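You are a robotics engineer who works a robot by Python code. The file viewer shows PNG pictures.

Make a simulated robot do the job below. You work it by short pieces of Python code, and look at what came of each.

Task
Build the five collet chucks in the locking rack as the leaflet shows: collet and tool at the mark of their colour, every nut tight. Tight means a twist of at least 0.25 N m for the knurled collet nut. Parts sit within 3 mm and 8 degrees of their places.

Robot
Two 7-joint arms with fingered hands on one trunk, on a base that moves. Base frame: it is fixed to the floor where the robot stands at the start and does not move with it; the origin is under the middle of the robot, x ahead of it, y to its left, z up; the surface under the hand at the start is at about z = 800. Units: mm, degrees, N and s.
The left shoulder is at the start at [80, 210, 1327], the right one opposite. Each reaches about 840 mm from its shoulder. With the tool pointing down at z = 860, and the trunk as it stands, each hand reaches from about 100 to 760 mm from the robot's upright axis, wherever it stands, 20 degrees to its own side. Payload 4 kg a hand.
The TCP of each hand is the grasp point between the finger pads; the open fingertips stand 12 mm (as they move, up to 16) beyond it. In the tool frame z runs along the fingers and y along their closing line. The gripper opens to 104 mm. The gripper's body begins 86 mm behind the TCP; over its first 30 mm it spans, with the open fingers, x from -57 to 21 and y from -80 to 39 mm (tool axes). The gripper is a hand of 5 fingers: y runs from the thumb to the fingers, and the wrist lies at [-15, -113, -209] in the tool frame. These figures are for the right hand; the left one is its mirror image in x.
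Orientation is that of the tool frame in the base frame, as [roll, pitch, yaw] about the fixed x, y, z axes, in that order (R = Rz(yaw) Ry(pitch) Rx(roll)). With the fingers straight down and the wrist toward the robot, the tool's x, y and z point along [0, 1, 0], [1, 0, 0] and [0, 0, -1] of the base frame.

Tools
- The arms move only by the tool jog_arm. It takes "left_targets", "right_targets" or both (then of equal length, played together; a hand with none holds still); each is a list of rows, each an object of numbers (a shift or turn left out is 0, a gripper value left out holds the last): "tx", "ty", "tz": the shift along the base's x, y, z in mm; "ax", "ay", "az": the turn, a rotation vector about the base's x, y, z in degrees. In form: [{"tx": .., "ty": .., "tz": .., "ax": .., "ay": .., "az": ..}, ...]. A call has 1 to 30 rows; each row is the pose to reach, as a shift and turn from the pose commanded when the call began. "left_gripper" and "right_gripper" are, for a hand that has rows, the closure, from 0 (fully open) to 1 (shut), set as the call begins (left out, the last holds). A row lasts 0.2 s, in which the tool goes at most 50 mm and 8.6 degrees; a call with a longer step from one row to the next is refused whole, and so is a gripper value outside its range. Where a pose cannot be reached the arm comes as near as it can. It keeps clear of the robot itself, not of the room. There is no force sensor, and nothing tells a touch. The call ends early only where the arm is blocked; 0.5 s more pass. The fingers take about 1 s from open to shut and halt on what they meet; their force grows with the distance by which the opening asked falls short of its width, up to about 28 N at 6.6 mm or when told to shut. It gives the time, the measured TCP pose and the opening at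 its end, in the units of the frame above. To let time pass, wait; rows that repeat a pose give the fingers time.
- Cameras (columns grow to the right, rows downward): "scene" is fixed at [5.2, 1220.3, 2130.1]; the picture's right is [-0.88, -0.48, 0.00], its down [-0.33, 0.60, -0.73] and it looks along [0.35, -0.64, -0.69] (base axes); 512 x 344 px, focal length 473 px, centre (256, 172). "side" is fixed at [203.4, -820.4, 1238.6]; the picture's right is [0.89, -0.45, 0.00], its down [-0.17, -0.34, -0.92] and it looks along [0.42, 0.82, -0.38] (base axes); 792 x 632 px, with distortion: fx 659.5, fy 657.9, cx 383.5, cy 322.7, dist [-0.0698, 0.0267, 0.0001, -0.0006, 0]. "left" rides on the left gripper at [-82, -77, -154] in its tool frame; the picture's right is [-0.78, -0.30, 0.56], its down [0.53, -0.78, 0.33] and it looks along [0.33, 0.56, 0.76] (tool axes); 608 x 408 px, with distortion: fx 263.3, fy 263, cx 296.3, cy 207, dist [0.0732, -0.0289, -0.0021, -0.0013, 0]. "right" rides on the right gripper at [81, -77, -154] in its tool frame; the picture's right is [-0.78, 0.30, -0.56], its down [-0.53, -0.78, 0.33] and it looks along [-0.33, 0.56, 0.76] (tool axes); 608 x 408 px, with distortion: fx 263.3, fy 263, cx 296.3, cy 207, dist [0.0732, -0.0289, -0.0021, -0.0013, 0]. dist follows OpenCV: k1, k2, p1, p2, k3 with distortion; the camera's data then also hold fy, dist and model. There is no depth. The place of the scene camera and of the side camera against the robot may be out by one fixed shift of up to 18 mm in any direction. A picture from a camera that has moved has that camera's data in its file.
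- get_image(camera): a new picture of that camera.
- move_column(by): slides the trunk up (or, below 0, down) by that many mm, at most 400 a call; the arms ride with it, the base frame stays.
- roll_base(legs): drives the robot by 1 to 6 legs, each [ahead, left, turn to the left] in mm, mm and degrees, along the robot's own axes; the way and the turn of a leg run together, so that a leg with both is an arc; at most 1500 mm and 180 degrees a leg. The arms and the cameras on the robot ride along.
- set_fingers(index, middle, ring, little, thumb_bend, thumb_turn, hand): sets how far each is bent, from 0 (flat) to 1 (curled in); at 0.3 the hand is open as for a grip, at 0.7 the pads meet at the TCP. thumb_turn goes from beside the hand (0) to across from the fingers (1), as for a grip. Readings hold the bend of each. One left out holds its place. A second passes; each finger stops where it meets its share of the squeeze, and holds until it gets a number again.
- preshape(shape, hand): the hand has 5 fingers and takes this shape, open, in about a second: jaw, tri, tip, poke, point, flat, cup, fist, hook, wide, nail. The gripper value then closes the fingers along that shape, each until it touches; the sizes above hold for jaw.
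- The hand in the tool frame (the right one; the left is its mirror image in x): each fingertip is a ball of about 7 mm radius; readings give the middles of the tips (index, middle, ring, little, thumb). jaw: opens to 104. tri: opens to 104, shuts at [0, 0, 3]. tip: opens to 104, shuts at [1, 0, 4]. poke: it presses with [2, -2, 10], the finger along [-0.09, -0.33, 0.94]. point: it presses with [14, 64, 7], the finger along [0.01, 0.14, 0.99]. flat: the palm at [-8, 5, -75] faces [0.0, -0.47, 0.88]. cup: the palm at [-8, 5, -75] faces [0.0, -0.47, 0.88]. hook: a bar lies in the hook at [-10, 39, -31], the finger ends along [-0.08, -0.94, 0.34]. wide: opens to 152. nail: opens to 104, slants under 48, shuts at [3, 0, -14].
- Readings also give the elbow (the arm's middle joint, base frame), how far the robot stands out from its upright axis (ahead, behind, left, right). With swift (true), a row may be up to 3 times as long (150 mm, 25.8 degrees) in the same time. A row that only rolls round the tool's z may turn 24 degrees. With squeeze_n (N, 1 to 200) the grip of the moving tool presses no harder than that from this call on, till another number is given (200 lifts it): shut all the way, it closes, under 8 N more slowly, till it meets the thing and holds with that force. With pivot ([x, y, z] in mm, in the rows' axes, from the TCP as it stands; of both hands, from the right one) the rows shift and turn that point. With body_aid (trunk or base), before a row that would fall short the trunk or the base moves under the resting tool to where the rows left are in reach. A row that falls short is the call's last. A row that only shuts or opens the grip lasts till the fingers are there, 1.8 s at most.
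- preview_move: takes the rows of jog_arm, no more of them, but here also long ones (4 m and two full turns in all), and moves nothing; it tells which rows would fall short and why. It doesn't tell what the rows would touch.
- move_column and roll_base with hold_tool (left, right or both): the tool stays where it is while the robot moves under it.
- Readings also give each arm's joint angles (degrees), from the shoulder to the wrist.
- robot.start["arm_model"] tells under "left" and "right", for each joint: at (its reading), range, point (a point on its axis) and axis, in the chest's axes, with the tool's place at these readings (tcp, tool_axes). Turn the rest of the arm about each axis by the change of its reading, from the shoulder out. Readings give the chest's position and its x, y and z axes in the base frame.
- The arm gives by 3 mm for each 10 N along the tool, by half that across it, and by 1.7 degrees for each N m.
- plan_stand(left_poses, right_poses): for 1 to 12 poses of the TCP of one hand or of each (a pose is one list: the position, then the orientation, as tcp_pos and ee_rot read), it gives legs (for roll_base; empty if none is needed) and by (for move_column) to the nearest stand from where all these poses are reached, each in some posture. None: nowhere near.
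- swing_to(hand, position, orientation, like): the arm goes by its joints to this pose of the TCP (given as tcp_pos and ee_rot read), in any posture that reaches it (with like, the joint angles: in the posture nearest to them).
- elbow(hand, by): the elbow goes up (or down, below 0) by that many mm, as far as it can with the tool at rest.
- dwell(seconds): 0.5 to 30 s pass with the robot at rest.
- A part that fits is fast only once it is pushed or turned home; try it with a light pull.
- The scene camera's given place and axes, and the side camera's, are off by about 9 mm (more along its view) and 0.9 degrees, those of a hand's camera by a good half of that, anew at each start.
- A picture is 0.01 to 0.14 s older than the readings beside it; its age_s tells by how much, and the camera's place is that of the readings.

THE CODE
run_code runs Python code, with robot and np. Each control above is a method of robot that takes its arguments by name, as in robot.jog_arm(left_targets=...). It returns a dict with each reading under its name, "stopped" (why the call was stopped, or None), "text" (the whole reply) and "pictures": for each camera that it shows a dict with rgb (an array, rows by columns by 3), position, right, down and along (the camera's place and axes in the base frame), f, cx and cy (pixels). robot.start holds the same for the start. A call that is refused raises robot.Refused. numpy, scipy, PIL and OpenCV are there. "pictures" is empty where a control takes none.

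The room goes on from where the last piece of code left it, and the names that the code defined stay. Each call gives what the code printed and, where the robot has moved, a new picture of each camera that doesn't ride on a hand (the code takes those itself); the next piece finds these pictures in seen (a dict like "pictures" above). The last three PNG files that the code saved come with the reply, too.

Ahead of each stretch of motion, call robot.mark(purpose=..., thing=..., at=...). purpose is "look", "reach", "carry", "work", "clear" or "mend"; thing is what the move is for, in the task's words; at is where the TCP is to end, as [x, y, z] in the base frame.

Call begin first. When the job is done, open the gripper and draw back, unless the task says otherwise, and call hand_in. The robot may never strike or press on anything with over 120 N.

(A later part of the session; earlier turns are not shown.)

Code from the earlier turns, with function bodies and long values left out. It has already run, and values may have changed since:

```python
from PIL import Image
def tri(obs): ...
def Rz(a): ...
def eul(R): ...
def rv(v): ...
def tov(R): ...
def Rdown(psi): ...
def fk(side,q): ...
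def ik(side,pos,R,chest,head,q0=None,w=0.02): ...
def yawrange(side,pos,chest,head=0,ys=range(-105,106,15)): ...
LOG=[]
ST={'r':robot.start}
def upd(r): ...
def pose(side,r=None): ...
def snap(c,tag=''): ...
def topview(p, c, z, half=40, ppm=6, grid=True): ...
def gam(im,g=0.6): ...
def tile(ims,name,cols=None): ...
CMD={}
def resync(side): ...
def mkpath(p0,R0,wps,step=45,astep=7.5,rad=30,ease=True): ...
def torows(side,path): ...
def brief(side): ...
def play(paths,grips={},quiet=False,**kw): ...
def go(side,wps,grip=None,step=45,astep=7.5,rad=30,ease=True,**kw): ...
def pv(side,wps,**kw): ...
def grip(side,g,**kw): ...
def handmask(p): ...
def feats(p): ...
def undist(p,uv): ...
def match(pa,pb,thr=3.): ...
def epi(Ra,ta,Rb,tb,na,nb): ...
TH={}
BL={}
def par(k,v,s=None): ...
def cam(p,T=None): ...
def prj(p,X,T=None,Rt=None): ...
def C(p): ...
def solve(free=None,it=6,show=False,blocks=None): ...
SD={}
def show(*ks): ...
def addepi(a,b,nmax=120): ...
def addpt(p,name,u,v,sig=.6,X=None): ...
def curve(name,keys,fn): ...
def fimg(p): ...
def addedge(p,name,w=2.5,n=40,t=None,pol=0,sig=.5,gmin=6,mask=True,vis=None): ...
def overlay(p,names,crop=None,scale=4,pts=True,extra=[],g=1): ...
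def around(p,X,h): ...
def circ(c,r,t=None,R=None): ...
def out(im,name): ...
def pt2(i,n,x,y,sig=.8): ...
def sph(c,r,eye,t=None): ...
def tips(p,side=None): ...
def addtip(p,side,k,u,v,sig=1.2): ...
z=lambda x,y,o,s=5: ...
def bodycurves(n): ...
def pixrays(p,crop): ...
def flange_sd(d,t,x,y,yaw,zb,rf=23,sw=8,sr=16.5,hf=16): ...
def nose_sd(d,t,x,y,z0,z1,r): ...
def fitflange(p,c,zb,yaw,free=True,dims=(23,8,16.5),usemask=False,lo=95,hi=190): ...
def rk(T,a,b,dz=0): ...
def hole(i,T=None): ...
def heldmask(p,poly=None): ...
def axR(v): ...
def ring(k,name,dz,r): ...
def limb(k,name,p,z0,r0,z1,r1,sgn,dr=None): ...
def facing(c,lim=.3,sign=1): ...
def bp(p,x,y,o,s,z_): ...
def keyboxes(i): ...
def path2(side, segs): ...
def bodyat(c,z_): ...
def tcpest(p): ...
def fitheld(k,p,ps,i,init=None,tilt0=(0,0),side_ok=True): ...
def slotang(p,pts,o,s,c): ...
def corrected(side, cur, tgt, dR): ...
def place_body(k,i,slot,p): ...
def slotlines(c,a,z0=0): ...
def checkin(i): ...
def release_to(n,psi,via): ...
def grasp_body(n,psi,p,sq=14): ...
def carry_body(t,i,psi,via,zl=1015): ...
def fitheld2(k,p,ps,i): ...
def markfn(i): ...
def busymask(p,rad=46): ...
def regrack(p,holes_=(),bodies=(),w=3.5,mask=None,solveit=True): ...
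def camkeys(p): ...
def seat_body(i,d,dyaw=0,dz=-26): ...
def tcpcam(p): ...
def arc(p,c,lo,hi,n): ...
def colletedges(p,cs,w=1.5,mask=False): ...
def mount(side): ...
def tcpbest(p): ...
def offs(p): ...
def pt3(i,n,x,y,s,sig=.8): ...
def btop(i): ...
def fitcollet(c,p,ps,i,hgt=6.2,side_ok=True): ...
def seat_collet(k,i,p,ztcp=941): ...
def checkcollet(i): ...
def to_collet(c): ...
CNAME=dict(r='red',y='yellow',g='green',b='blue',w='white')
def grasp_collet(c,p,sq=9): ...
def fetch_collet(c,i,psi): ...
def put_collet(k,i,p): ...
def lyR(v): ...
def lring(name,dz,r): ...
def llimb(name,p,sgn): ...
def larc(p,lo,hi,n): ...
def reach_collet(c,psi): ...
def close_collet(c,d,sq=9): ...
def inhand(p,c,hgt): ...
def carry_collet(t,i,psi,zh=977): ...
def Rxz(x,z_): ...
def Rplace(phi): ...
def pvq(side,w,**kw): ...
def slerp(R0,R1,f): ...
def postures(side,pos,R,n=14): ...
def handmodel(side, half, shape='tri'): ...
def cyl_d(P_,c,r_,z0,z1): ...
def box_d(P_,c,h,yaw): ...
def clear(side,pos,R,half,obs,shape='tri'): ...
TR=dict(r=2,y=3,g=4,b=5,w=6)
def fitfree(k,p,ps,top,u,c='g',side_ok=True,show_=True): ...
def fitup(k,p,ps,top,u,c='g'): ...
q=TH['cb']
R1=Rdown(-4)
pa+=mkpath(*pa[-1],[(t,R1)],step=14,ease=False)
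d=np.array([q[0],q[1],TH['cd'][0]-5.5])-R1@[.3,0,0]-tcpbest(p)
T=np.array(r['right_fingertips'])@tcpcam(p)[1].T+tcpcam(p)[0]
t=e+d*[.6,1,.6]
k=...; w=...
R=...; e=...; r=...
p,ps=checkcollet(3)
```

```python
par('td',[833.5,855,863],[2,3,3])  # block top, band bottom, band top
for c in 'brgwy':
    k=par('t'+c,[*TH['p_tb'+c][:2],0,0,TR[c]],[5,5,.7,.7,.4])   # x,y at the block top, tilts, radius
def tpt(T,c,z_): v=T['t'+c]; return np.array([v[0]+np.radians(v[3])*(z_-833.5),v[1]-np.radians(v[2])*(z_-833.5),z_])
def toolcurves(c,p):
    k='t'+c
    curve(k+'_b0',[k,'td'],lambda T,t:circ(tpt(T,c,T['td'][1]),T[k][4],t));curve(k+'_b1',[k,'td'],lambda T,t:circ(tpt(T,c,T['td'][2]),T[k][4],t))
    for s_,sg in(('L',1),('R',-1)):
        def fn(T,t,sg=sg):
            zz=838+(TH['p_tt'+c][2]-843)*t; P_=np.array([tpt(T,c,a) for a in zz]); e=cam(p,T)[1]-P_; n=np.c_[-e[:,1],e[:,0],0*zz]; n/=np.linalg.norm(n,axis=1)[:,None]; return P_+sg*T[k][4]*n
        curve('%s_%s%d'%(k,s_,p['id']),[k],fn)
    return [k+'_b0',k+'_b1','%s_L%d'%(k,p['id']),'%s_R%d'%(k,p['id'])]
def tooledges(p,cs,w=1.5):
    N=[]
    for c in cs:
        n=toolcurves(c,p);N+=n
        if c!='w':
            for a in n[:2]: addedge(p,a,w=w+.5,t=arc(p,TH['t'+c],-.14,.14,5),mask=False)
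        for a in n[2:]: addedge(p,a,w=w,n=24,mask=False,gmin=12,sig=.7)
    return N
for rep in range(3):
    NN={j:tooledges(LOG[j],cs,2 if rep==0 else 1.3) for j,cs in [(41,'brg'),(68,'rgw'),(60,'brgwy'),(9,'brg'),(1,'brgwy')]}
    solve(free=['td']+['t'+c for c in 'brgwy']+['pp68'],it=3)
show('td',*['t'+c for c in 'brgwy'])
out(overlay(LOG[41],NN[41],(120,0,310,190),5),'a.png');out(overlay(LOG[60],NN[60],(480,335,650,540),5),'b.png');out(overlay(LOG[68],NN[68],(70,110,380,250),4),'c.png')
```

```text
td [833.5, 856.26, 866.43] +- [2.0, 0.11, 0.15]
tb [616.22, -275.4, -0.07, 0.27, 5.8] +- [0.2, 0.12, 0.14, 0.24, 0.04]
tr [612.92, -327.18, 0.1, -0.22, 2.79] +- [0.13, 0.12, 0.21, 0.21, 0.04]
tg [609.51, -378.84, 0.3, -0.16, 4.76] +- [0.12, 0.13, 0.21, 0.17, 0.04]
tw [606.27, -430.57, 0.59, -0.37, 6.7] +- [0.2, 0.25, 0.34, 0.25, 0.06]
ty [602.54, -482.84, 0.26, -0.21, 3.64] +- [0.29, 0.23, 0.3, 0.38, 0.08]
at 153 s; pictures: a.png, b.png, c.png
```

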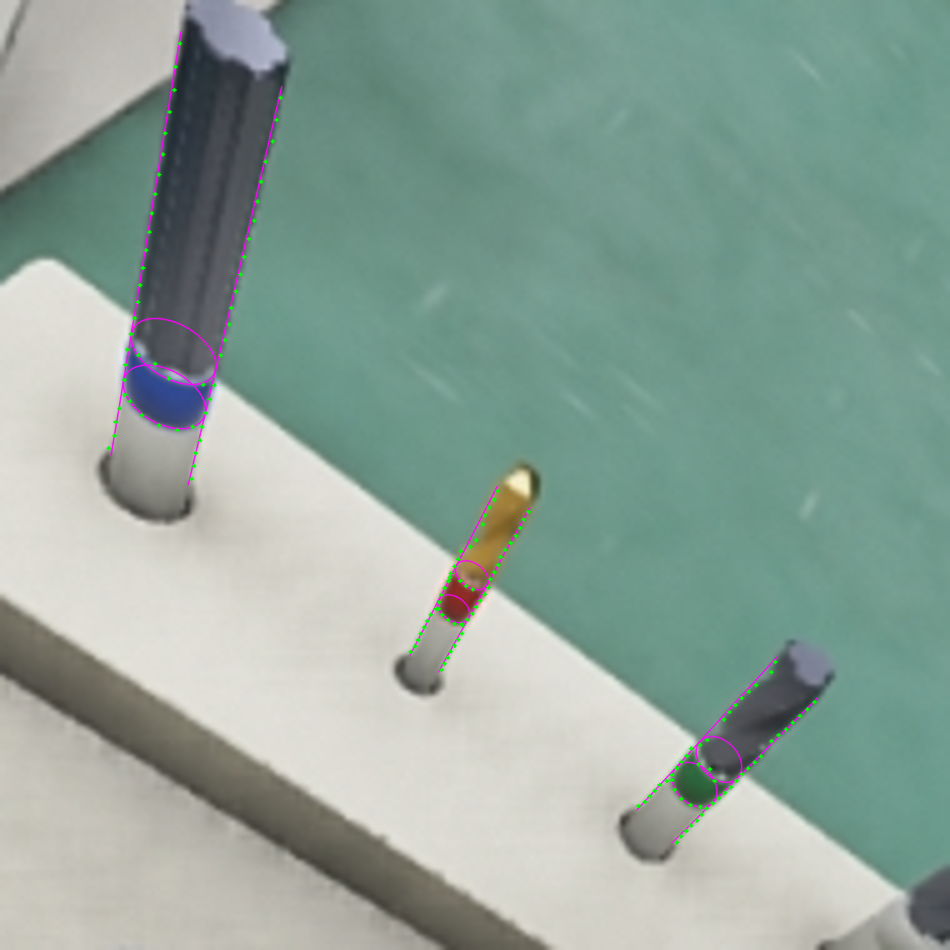

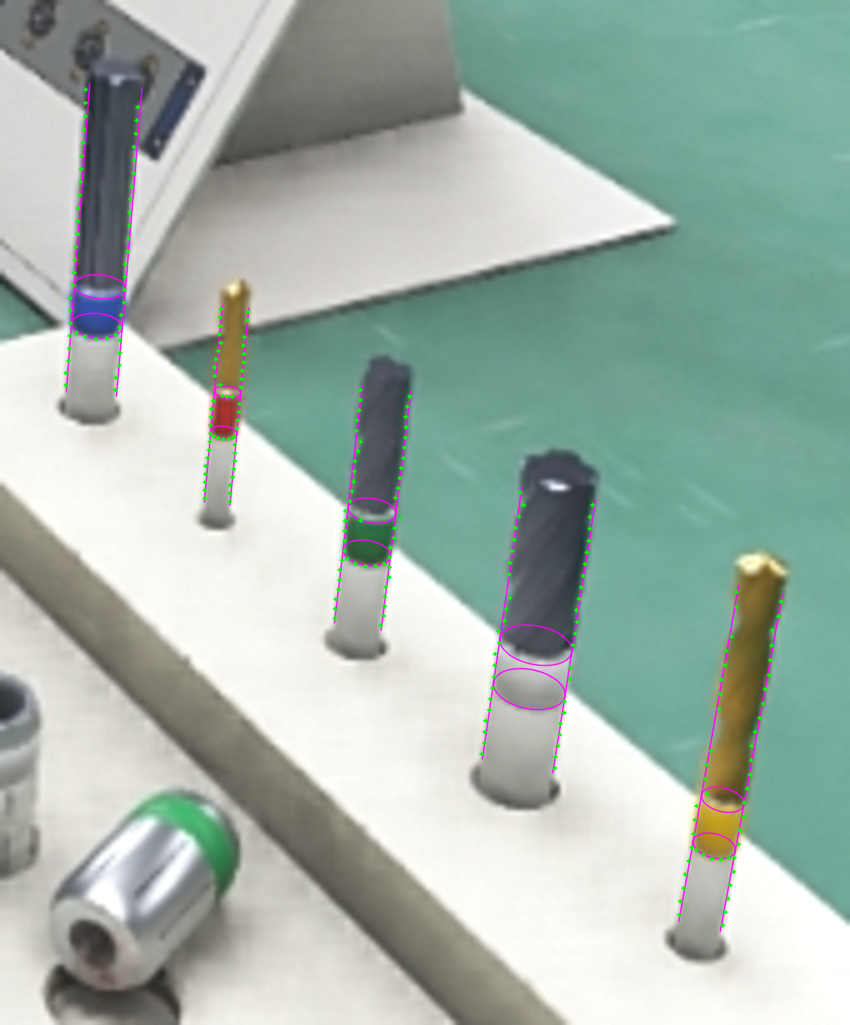

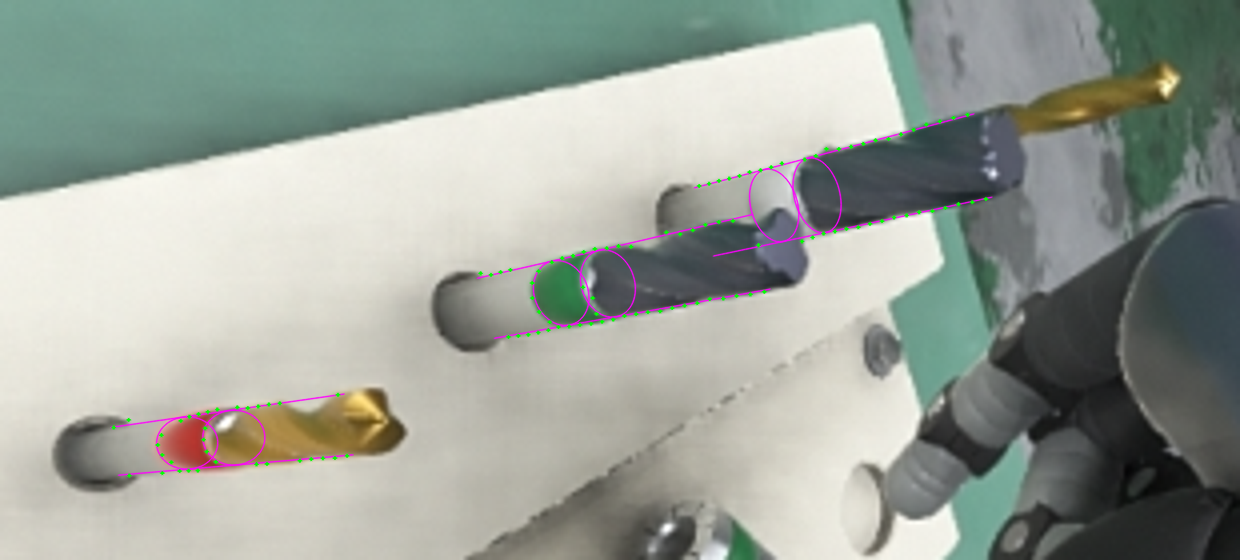

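```python
LEFTT=set('brgwy'); PIN=dict(r=879,y=898,g=885,b=905,w=889)
def reach_tool(c,psi=-4,g=.76,zup=1000):
    e,R=CMD['right']; R1=Rdown(psi); q=tpt(TH,c,PIN[c]); tg=q-R1@[.2,-.5,3.5]; t=tg-[-1,.5,2]
    robot.mark(purpose='reach',thing=CNAME[c]+' tool',at=[float(x) for x in tg])
    w=[([e[0],e[1],max(zup,e[2]+30)],None),([t[0]-10,-250,max(zup-20,985)],R1),([t[0],t[1],965],R1),([t[0],t[1],t[2]+35],R1)]
    if t[1]>-300: w=[w[0],([t[0],t[1],max(zup-20,985)],R1),w[-1]]
    pa=mkpath(*CMD['right'],w,rad=25); pa+=mkpath(*pa[-1],[(t,R1)],step=12,ease=False)
    r=play({'right':pa},{'right':g});print(r['right_fingertips'])
    p=snap('right',c+' tool open');ps=snap('side')
    cs=[x for x in LEFTT if TH['t'+x][1]>q[1]-10]
    for rep in range(3):
        N=tooledges(p,cs,3 if rep==0 else 1.5); solve(free=['pp%d'%p['id']])
    d=tg-tcpbest(p); print(p['id'],TH['pp%d'%p['id']],SD['pp%d'%p['id']],'cam',tcpcam(p)[0],'to go',d,'in tool',R1.T@d)
    T=np.array(r['right_fingertips'])@tcpcam(p)[1].T+tcpcam(p)[0];a=prj(ps,q)[0]
    tile([overlay(p,N,(160,160,360,330),5,g=.8,extra=[sph(T[j],7,cam(p)[1]) for j in(0,4)]),overlay(ps,[],(a[0]-45,a[1]-50,a[0]+45,a[1]+56),8,extra=[sph(T[j],7,cam(ps)[1]) for j in(0,4)])],'a.png')
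    return p,d
p,d=reach_tool('r',zup=985)
```

```text
right t 156.1 pos [ 614.8 -327.6  883.1] rot [-180.0, 0.1, 86.0] err [0.6 0.4 2.6] [-0.1  0.   0. ] open 22.4 elbow [213.5, -254.7, 1033.8] q [-57.1, -11.9, 75.5, 100.7, 20.2, -61.2, -14.2]
[[0.7, 18.7, 3.9], [-9.2, -4.4, -47.1], [-25.0, -7.2, -55.0], [-36.5, -8.1, -61.3], [-0.1, -19.8, 3.1]]
91 [ 0.2 -0.7  1.2 -0.1  0.   0. ] [0.3 0.2 0.4 0.1 0.1 0.1] cam [ 615.  -327.9  883.5] to go [-1.7  0.3 -0.9] in tool [ 0.2 -1.7  0.9]
at 156 s; pictures: scene, side, a.png
```

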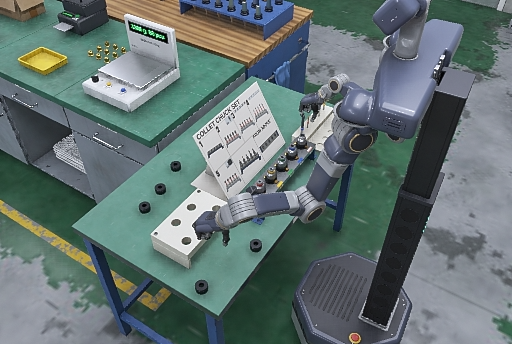

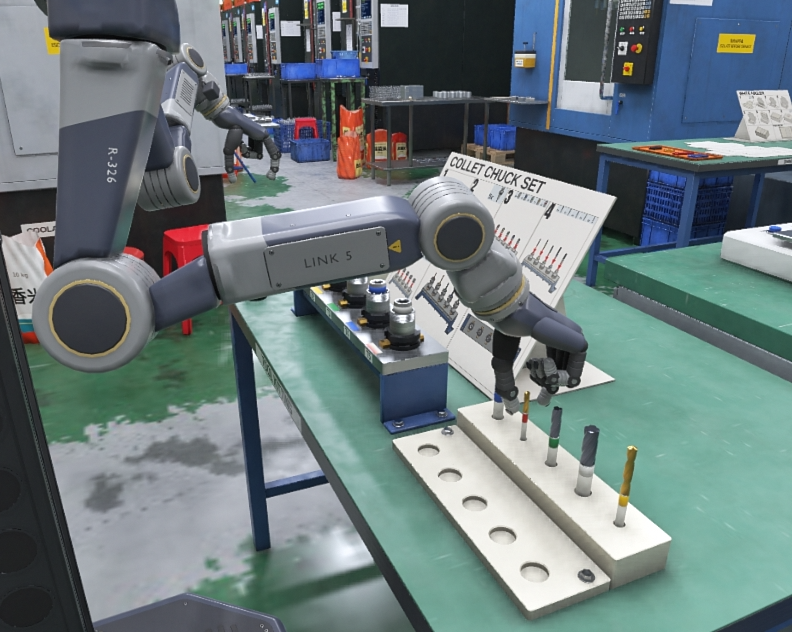

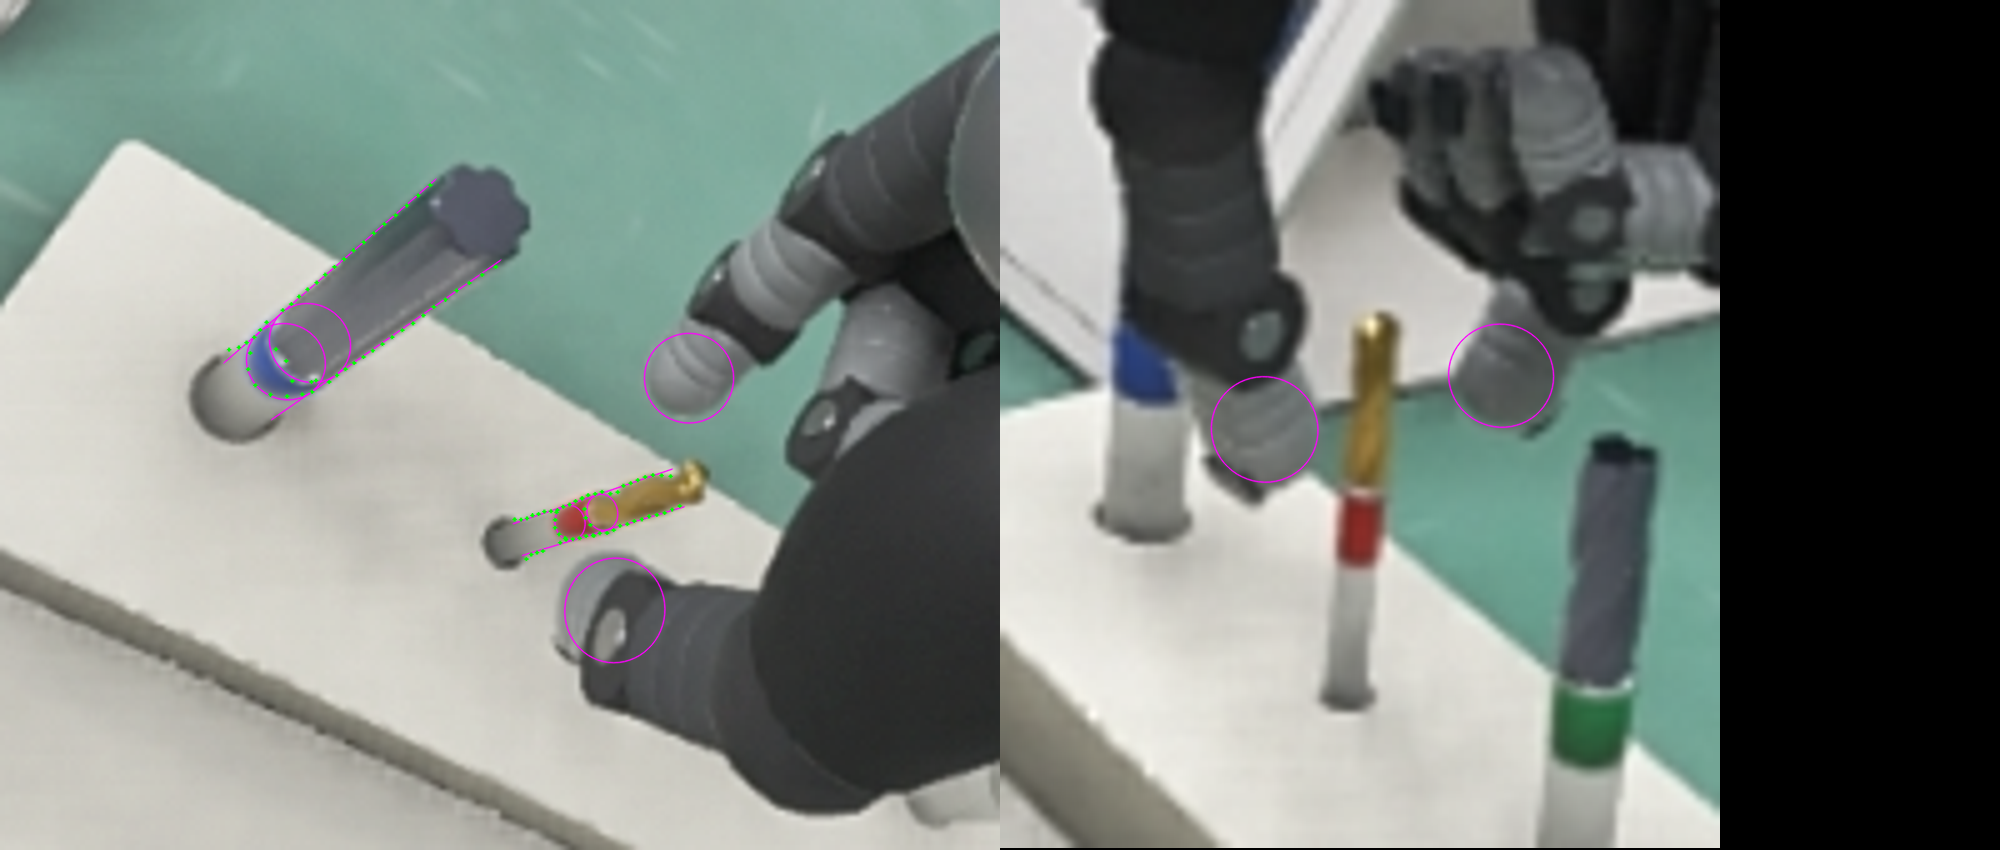

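```python
def pinch_tool(c,d,sq=6):
    e,R=CMD['right'];t=e+d*[.8,1,.3]
    r=play({'right':[(t,R)]*6},{'right':1.0},squeeze_n=sq);print(r['right_fingertips'][0],r['right_fingertips'][4])
    p=snap('right',c+' pinched');ps=snap('side');a=prj(ps,tpt(TH,c,PIN[c]))[0]
    tile([overlay(p,toolcurves(c,p),(220,200,340,310),7,g=.8),overlay(ps,toolcurves(c,ps),(a[0]-45,a[1]-40,a[0]+45,a[1]+56),8)],'b.png')
    return t,pose('right')[0][2]
t,zg=pinch_tool('r',d)
if 1<ST['r']['right_opening']<8:
    robot.mark(purpose='carry',thing='red tool',at=[580,170,975])
    R=CMD['right'][1];r=play({'right':[(t+[0,0,dz],R) for dz in(3,9,18,28,40,48)]});print(r['right_fingertips'][0],r['right_fingertips'][4])
    p=snap('right','r lifted');ps=snap('side');a=prj(ps,tpt(TH,'r',895))[0];print(p['id'],ps['id'])
    tile([overlay(p,[],(200,200,340,310),7,g=.8),overlay(ps,[],(a[0]-45,a[1]-50,a[0]+45,a[1]+60),7)],'a.png')
```

```text
right t 157.7 pos [ 612.7 -326.7  881.6] rot [-180.0, 0.1, 86.0] err [-0.2  1.   1.4] [-0.1  0.   0. ] open 1.6 elbow [209.8, -260.5, 1034.4] q [-55.8, -12.9, 73.5, 101.0, 20.6, -60.7, -13.3]
[0.8, 7.5, 3.8] [0.5, -8.9, 2.9]
right t 159.5 pos [ 612.3 -327.8  930. ] rot [-180.0, 0.1, 86.0] err [-0.6 -0.1  1.8] [-0.1  0.   0. ] open 1.7 elbow [224.9, -260.1, 1031.7] q [-67.8, -11.9, 87.9, 107.8, 20.3, -70.6, -12.5]
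[2.1, 6.5, 4.0] [0.5, -8.9, 2.9]
95 96
at 159 s; pictures: scene, side, b.png, a.png
```

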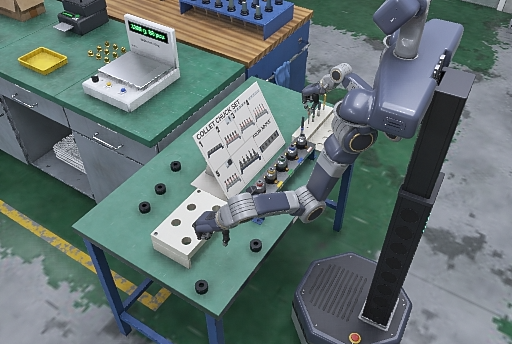

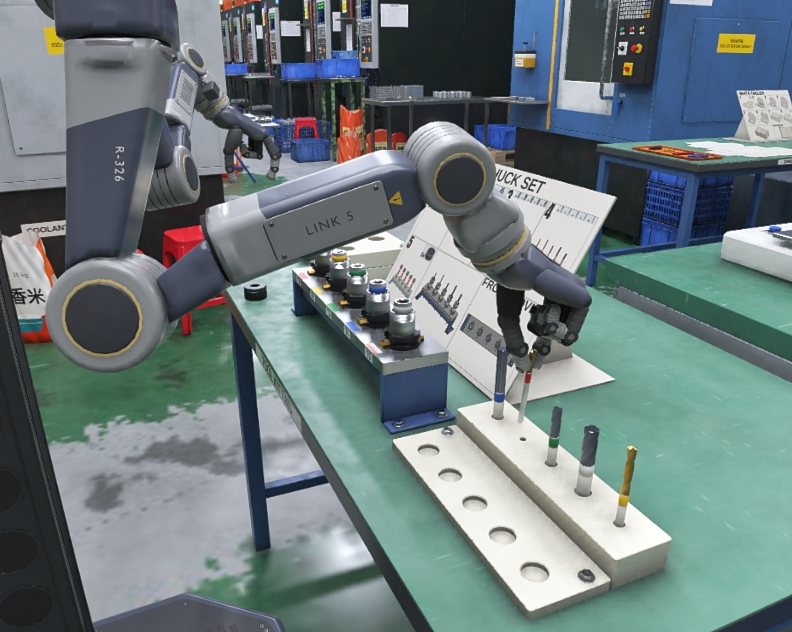

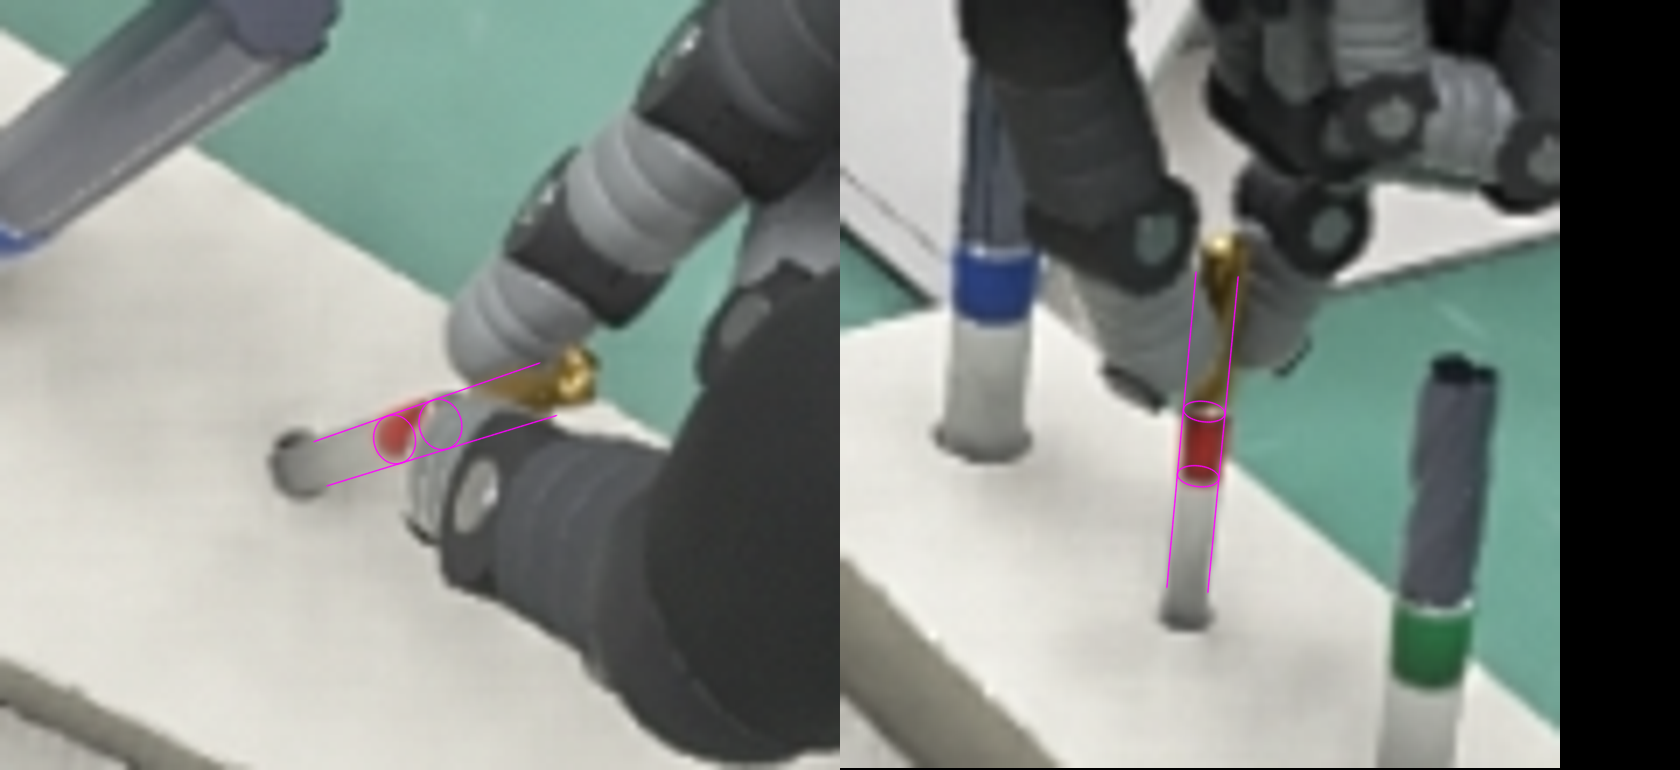

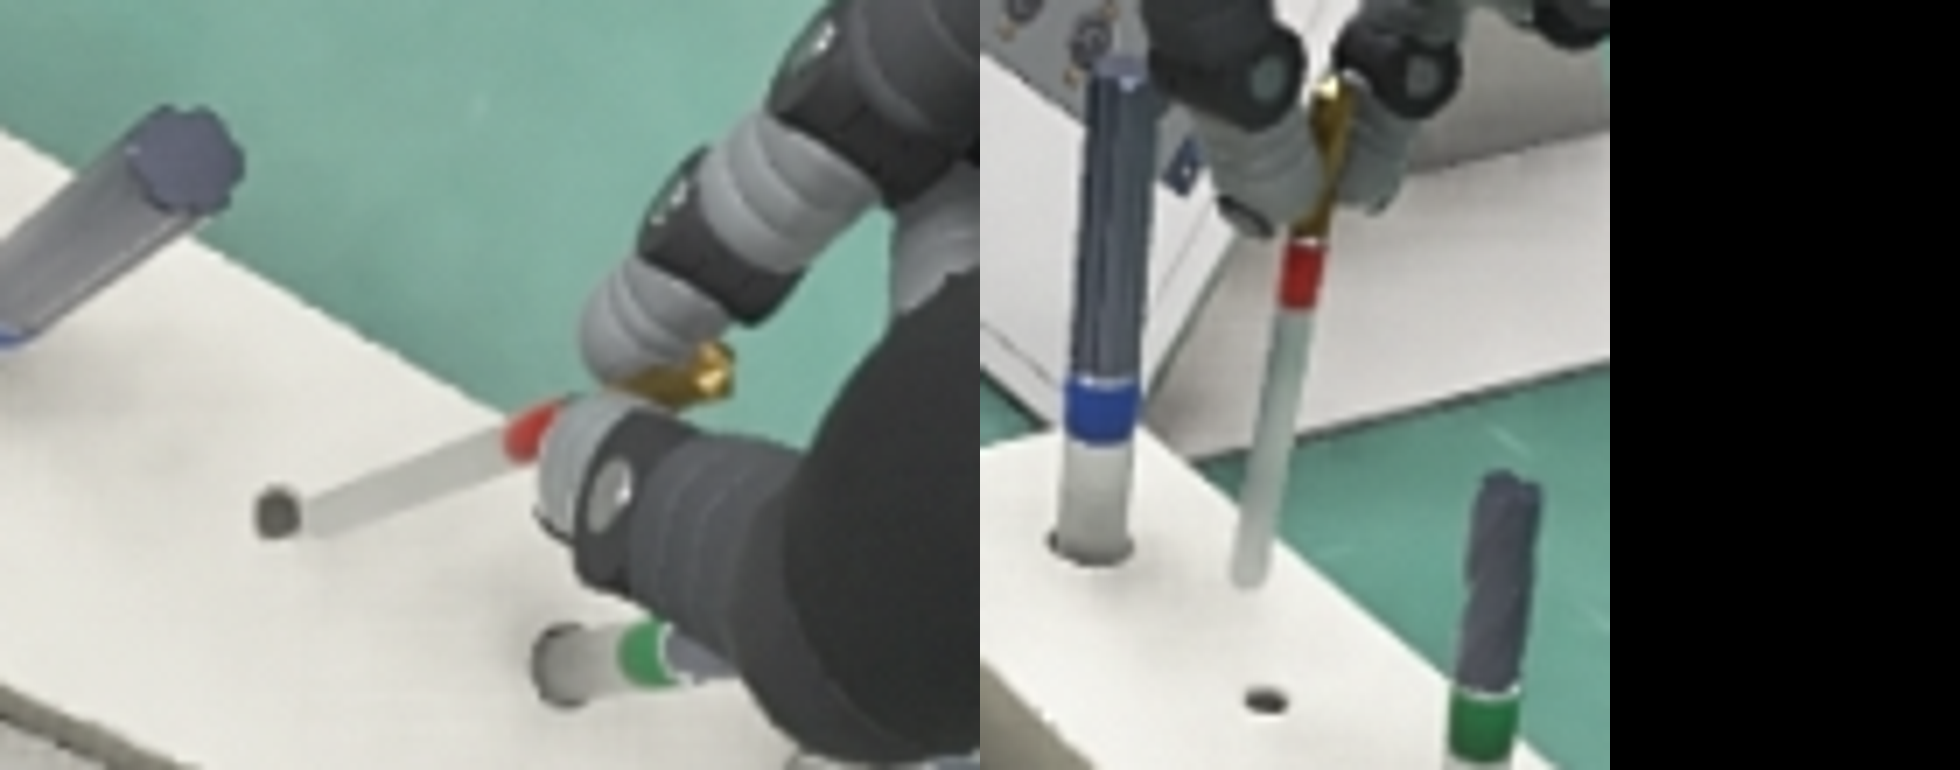

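```python
par('tl',[50],[3])   # foot to band bottom
def fittool(c,p,ps,band,tilt=(0,0),free_len=False,w0=4,extra=(),side_ok=True,zlo=2,sig_t=5,skip=()):
    # pose: centre of the band's lower edge, tilts
    k='T%s%d'%(c,p['id']);TH.pop(k,None);par(k,[*band,*tilt],[3,3,1.5,sig_t,sig_t]); rr=TH['t'+c][4]
    ring(k,k+'b0',0,rr);ring(k,k+'b1',10.15,rr)
    curve(k+'f',[k,'tl'],lambda T,t:circ(T[k][:3]+axR(T[k])@[0,0,-T['tl'][0]+.4],rr-.3,t,axR(T[k])))
    Lh=TH['tl'][0]
    for q,n in((p,'r'),(ps,'s')):
        top_=8 if (q is p and c in 'rgw') else 10
        limb(k,k+n+'1',q,-Lh+zlo,rr,top_,rr,1);limb(k,k+n+'2',q,-Lh+zlo,rr,top_,rr,-1)
    for w in(w0,2.5,1.5,1.2):
        for q,n in((p,'r'),(ps,'s')):
            if q is ps and not side_ok: continue
            for s_ in '12':
                if n+s_ not in skip: addedge(q,k+n+s_,w=min(w,max(1.5,rr*(1.2 if q is p else .6))),n=30,mask=False,gmin=5)
            if c!='w': addedge(q,k+'b0',w=min(w,2.5),t=arc(q,TH[k],-.14,.14,6),mask=False)
            if c!='w' and q is ps: addedge(q,k+'b1',w=min(w,2.5),t=arc(q,TH[k],-.14,.14,6),mask=False)
            if n+'f' not in skip: addedge(q,k+'f',w=w,t=arc(q,TH[k],-.14,.14,6),mask=False,gmin=5)
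        solve(free=[k]+(['tl'] if free_len else []))
    v=TH[k];uu=axR(v)[:,2];foot=v[:3]-TH['tl'][0]*uu;tc,Rc=tcpcam(p)
    print('band',v,'foot',foot,'len',TH['tl'],'| in tool band',Rc.T@(v[:3]-tc),'foot',Rc.T@(foot-tc),'tcp',tcpbest(p),'offs',offs(p))
    N=[k+s for s in('b0','b1','f')]+list(extra);a=prj(ps,v[:3]-22*uu)[0];h=48*660/np.linalg.norm(v[:3]-cam(ps)[1])
    tile([overlay(p,N+[k+'r1',k+'r2'],(205,225,315,305),10,g=.8),overlay(ps,N+[k+'s1',k+'s2'],(a[0]-h*.6,a[1]-h,a[0]+h*.6,a[1]+h),400/h,g=.9)],'a.png')
    for kk in [kk for kk in BL if kk[0]=='e' and kk[2].startswith(k)]: BL.pop(kk)
    return k,foot
for rep in range(3):
    tooledges(p,'b',3 if rep==0 else 1.5); solve(free=['pp%d'%p['id']])
tc,Rc=tcpcam(p)
b0=tri([(C(p),200+520/7-.5,200+432/7-.5),(C(ps),int(a[0]-45)+(1298-980)/7-.5,int(a[1]-50)+302/7-.5)]);f0=tri([(C(p),200+322/7-.5,200+515/7-.5),(C(ps),int(a[0]-45)+(1249-980)/7-.5,int(a[1]-50)+580/7-.5)]);print(b0,f0)
u=b0[0]-f0[0];TH['tl'][0]=np.linalg.norm(u);u/=np.linalg.norm(u)
k,foot=fittool('r',p,ps,b0[0],(-np.degrees(u[1]),np.degrees(u[0])),free_len=True,w0=2)
```

```text
(array([ 612.1, -326.3,  904.5]), [0.0, 0.0]) (array([ 608.7, -324.9,  855.7]), [0.1, 0.1])
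band [ 611.3 -327.   905.2    2.6    3.4] foot [ 608.3 -324.7  854.9] len [50.4] | in tool band [ 1.  -1.4 25.3] foot [ 3.1 -4.5 75.6] tcp [ 612.5 -328.   930.3] offs [-0.4 -0.3  2.1]
at 159 s; pictures: none, as the robot has not moved
```

View /workdir/runs/start0/a.png

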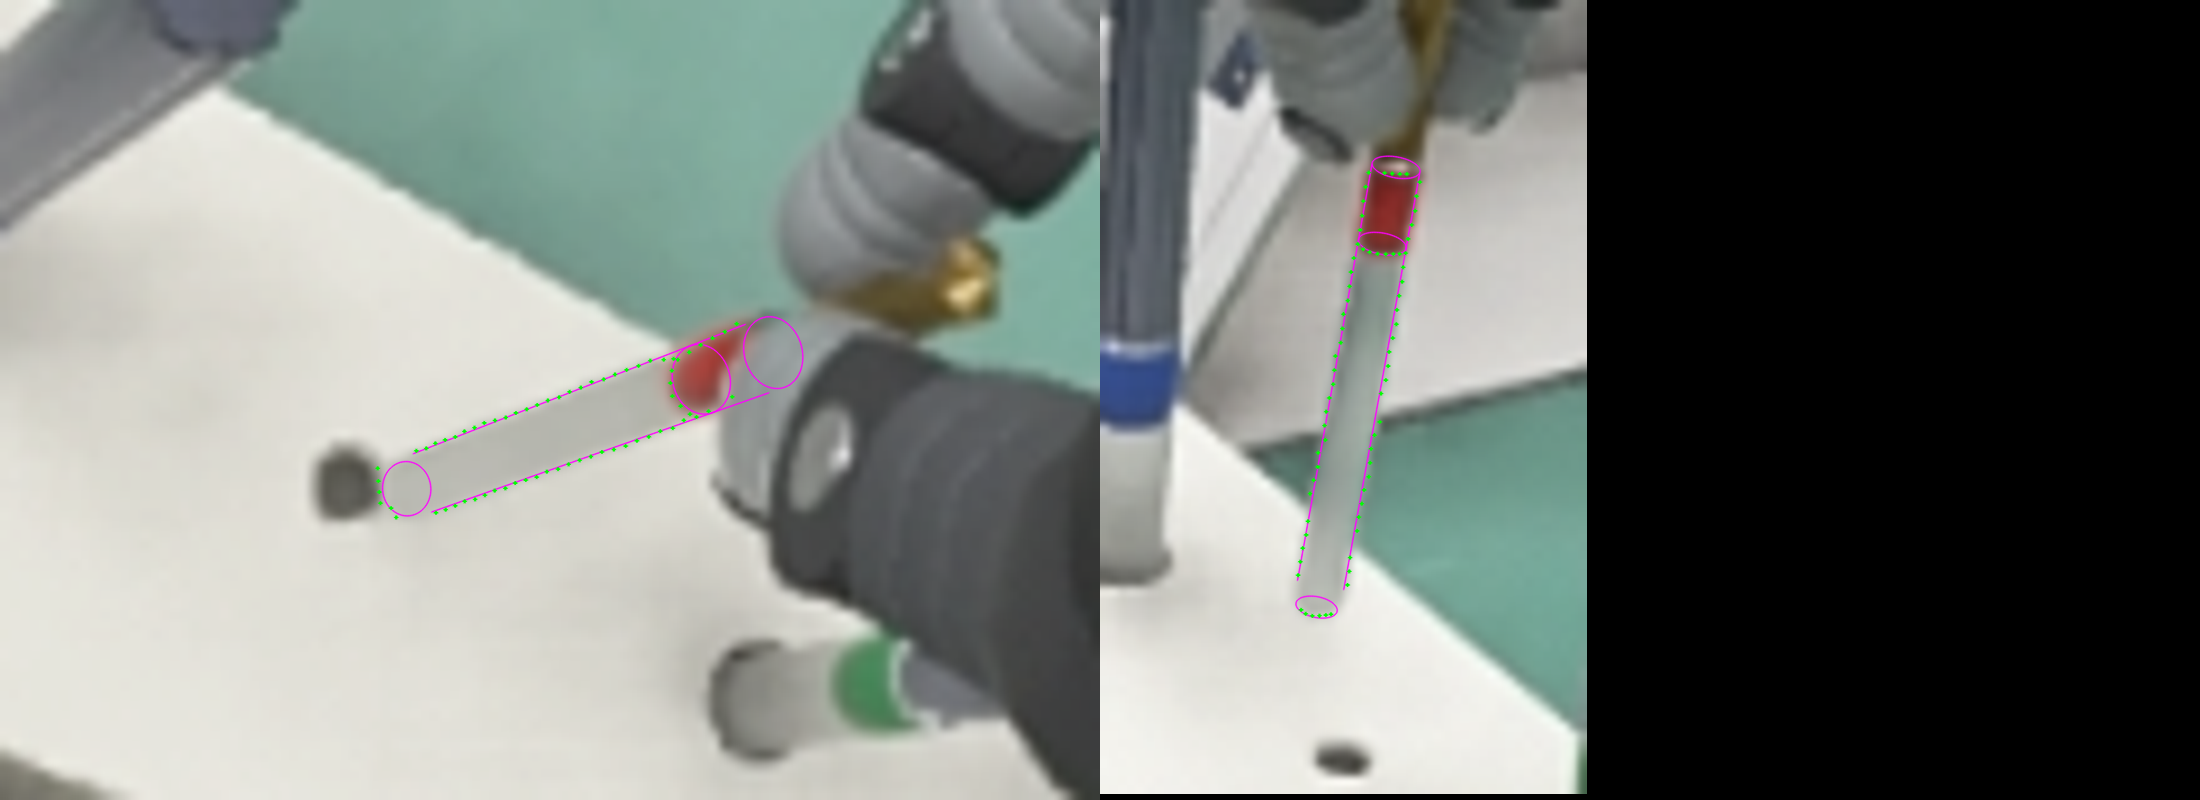

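```python
ORD='rygbw'
_tile=tile
def tile(ims,name,cols=None):
    if cols is None:
        h=max(i.shape[0] for i in ims); o=np.concatenate([np.pad(i,((0,h-i.shape[0]),(0,0),(0,0))) for i in ims],1); im=Image.fromarray(o)
        if im.width>1900: im=im.resize((1900,int(im.height*1900/im.width)),Image.LANCZOS)
        im.save(name)
    else: _tile(ims,name,cols)
par('mz',[943.8],[1.5])
for i,c in enumerate(ORD):
    k=par('m%d'%i,hole(i)[:2],[1.2,1.2]); curve('mouth%d'%i,[k,'mz'],lambda T,t,k=k,c=c:circ([*T[k],T['mz'][0]],TH['c'+c][2],t))
    curve('cb0_%d'%i,[k,'mz'],lambda T,t,k=k:circ([*T[k],T['mz'][0]-4.96],11.2,t))
def mouth(i): return np.array([*TH['m%d'%i],TH['mz'][0]])
MO=['mouth%d'%i for i in range(5)]
def mouthedges(p,ii,w=2,mask=False):
    for i in ii:
        addedge(p,'mouth%d'%i,w=w,n=20,pol=-1,mask=mask)
        if i!=4: addedge(p,'cb0_%d'%i,w=min(w,1.5),t=arc(p,TH['m%d'%i],-.15,.1,8),mask=mask)
use={50:[0],55:[0,1],53:[0],58:[0,1],66:[4],89:[2,3],87:[1,2],79:[1],83:[1,2]}
for j in use:
    if j!=79 and j!=83: regrack(LOG[j],solveit=False)
for rep in range(2):
    for j,ii in use.items(): mouthedges(LOG[j],ii,3 if rep==0 else 1.5)
    solve(free=['mz']+['m%d'%i for i in range(5)]+['pp%d'%j for j in use],it=3)
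for kk in [kk for kk in BL if kk[0]=='e' and kk[2][0] in 'HI']: BL.pop(kk)
solve(it=3,show=True)
show('he_right','he_left','he_side','rk','mz','bt',*['m%d'%i for i in range(5)]);print([hole(i)[:2] for i in range(5)])
tile([overlay(LOG[j],['mouth%d'%i,'cb0_%d'%i],around(LOG[j],mouth(i),28),6,g=.7) for j,i in [(50,0),(55,0),(55,1),(58,1),(89,2),(87,2),(89,3),(66,4)]],'b.png',4)
def carry_tool(c,k,foot,psi,gap=7):
    i=ORD.index(c); e,R=CMD['right']; dR=Rz(psi+4)@axR(TH[k]).T
    e2,R2=corrected('right',foot,mouth(i)+[0,0,gap],dR); zc=e2[2]+9
    w=[([e[0],e[1],e[2]+45],None),([590,max(e[1]+30,-240),zc],slerp(R,R2,.4)),([e2[0],e2[1]-12,zc],R2),(e2,R2)]
    print(pvq('right',w+[(e2-[0,0,45],R2)]))
    return w
w=carry_tool('r',k,foot,10);print(w[-1][0],eul(w[-1][1]))
```

```text
median res 0.26 n 529 last step 0.057
he_right [2.69, -2.31, -6.66, -0.32, 0.02, -0.32] +- [0.3, 0.29, 0.35, 0.05, 0.05, 0.03]
he_left [-5.72, -2.4, 1.57, -0.24, -0.39, -0.22] +- [0.33, 0.32, 0.38, 0.05, 0.05, 0.03]
he_side [-7.77, 5.37, 8.07, -0.0, -0.24, 0.1] +- [0.66, 0.65, 0.69, 0.04, 0.04, 0.07]
rk [569.28, 14.17, 885.7, -3.71, 77.98, 16.4] +- [0.26, 0.23, 0.32, 0.03, 0.05, 0.04]
mz [944.02] +- [0.36]
bt [931.62, 13.03] +- [0.38, 0.03]
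m0 [580.25, 170.45] +- [0.29, 0.26]
m1 [574.16, 91.82] +- [0.27, 0.25]
m2 [568.76, 14.2] +- [0.27, 0.25]
m3 [563.99, -63.19] +- [0.3, 0.3]
m4 [559.59, -140.28] +- [0.35, 0.39]
[array([579.4, 169.8]), array([574.3,  92. ]), array([569.3,  14.2]), array([564.2, -63.6]), array([ 559.2, -141.5])]
Traceback (most recent call last):
  File "code85", line 36, in <module>
    w=carry_tool('r',k,foot,10);print(w[-1][0],eul(w[-1][1]))
  File "code85", line 31, in carry_tool
    i=ORD.index(c); e,R=CMD['right']; dR=Rz(psi+4)@axR(TH[k]).T
                                                   ~~~^^^^^^^
  File "code19", line 20, in axR
    def axR(v): return rv([v[3],v[4],0])
                           ~^^^
IndexError: index 3 is out of bounds for axis 0 with size 2
at 159 s; pictures: b.png
```

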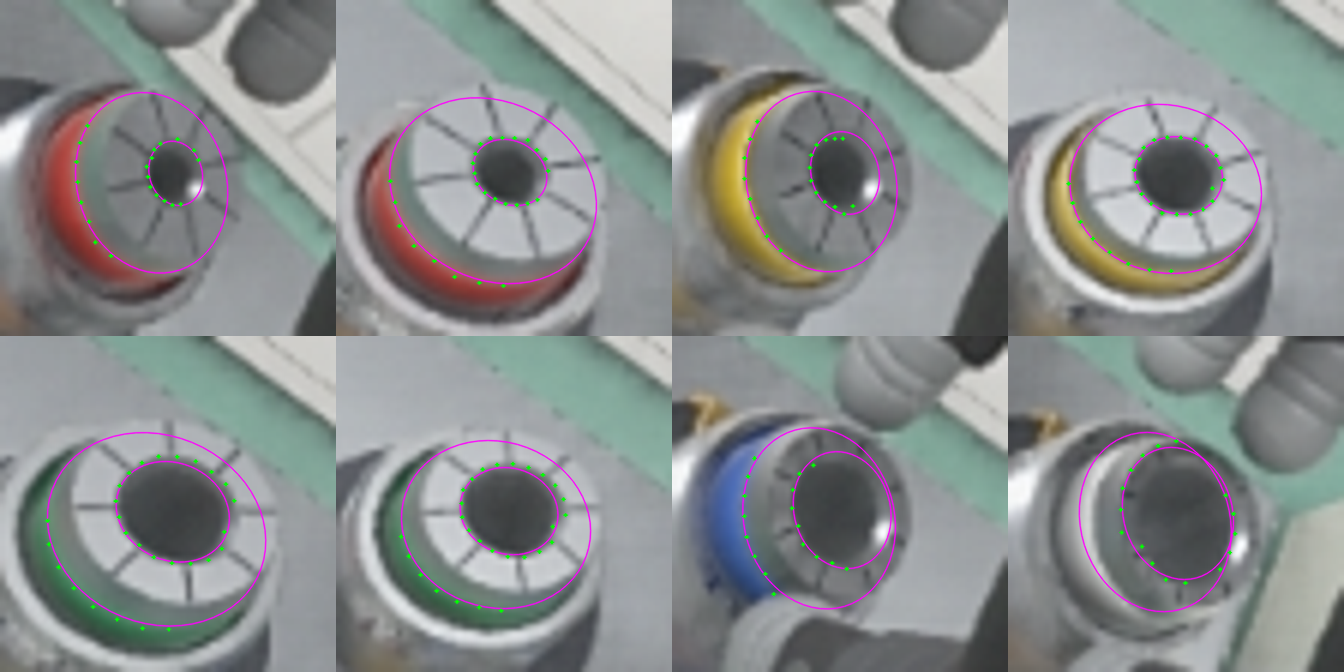

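```python
TH['cg'][2]=6.1
kt='Tr95'
w=carry_tool('r',kt,foot,10);print(w[-1][0],eul(w[-1][1]))
def hover_tool(c,kt,pold,w):
    i=ORD.index(c)
    tc0,Rc0=tcpcam(pold); v=TH[kt]; bt=Rc0.T@(v[:3]-tc0); ut=Rc0.T@axR(v)[:,2]
    if w is not None:
        r=go('right',w,rad=25,step=40);print(r['right_fingertips'][0],r['right_fingertips'][4])
    p=snap('right',c+' thover');ps=snap('side');print(p['id'],ps['id'])
    regrack(p,w=3.5,mask=busymask(p,40))
    tc,Rc=tcpcam(p);u=Rc@ut
    kt,foot=fittool(c,p,ps,tc+Rc@bt,(-np.degrees(u[1]),np.degrees(u[0])),extra=['mouth%d'%i],w0=3,sig_t=2)
    print('mouth',mouth(i),'foot-mouth',foot-mouth(i))
    return kt,foot,p,ps
kt,foot,p,ps=hover_tool('r',kt,LOG[95],w);LEFTT.discard('r')
```

```text
right hand would fall short: row 6, 7, 8, 9 (row 6: joint 1 at its end (1 is at the shoulder); short by 14.0 mm and 0.0 degrees; another posture of the arm reaches the last pose; with body_aid the robot looks for a place from which the rows are in reach)
[ 580.4  170.9 1024.6] [176.5   2.4  99.9]
right t 161.4 pos [ 588.1 -171.3 1035.6] rot [178.2, 1.1, 93.0] err [   7.7 -342.2   11. ] [ 1.   1.9 -7. ] open 1.2 elbow [283.9, -329.6, 1052.5] q [-106.6, -23.3, 90.2, 129.7, 9.2, -91.9, 24.5]
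[2.1, 6.5, 4.0] [2.5, -9.1, 3.9]
97 98
reg 97 [0, 0, 0, 20, 17, 0, 10] [0.18, -0.94, 0.39, -0.03, -0.01, -0.03] [0.3, 0.32, 0.46, 0.06, 0.06, 0.05]
band [ 587.7 -170.  1009.9    2.     0.5] foot [ 587.3 -168.3  959.5] len [50.4] | in tool band [ 1.5 -1.3 25.8] foot [ 4.3 -3.3 76.1] tcp [ 588.3 -171.1 1035.6] offs [   7.9 -341.9   11.1]
mouth [580.2 170.5 944. ] foot-mouth [   7.  -338.8   15.5]
at 161 s; pictures: scene, side, a.png
```

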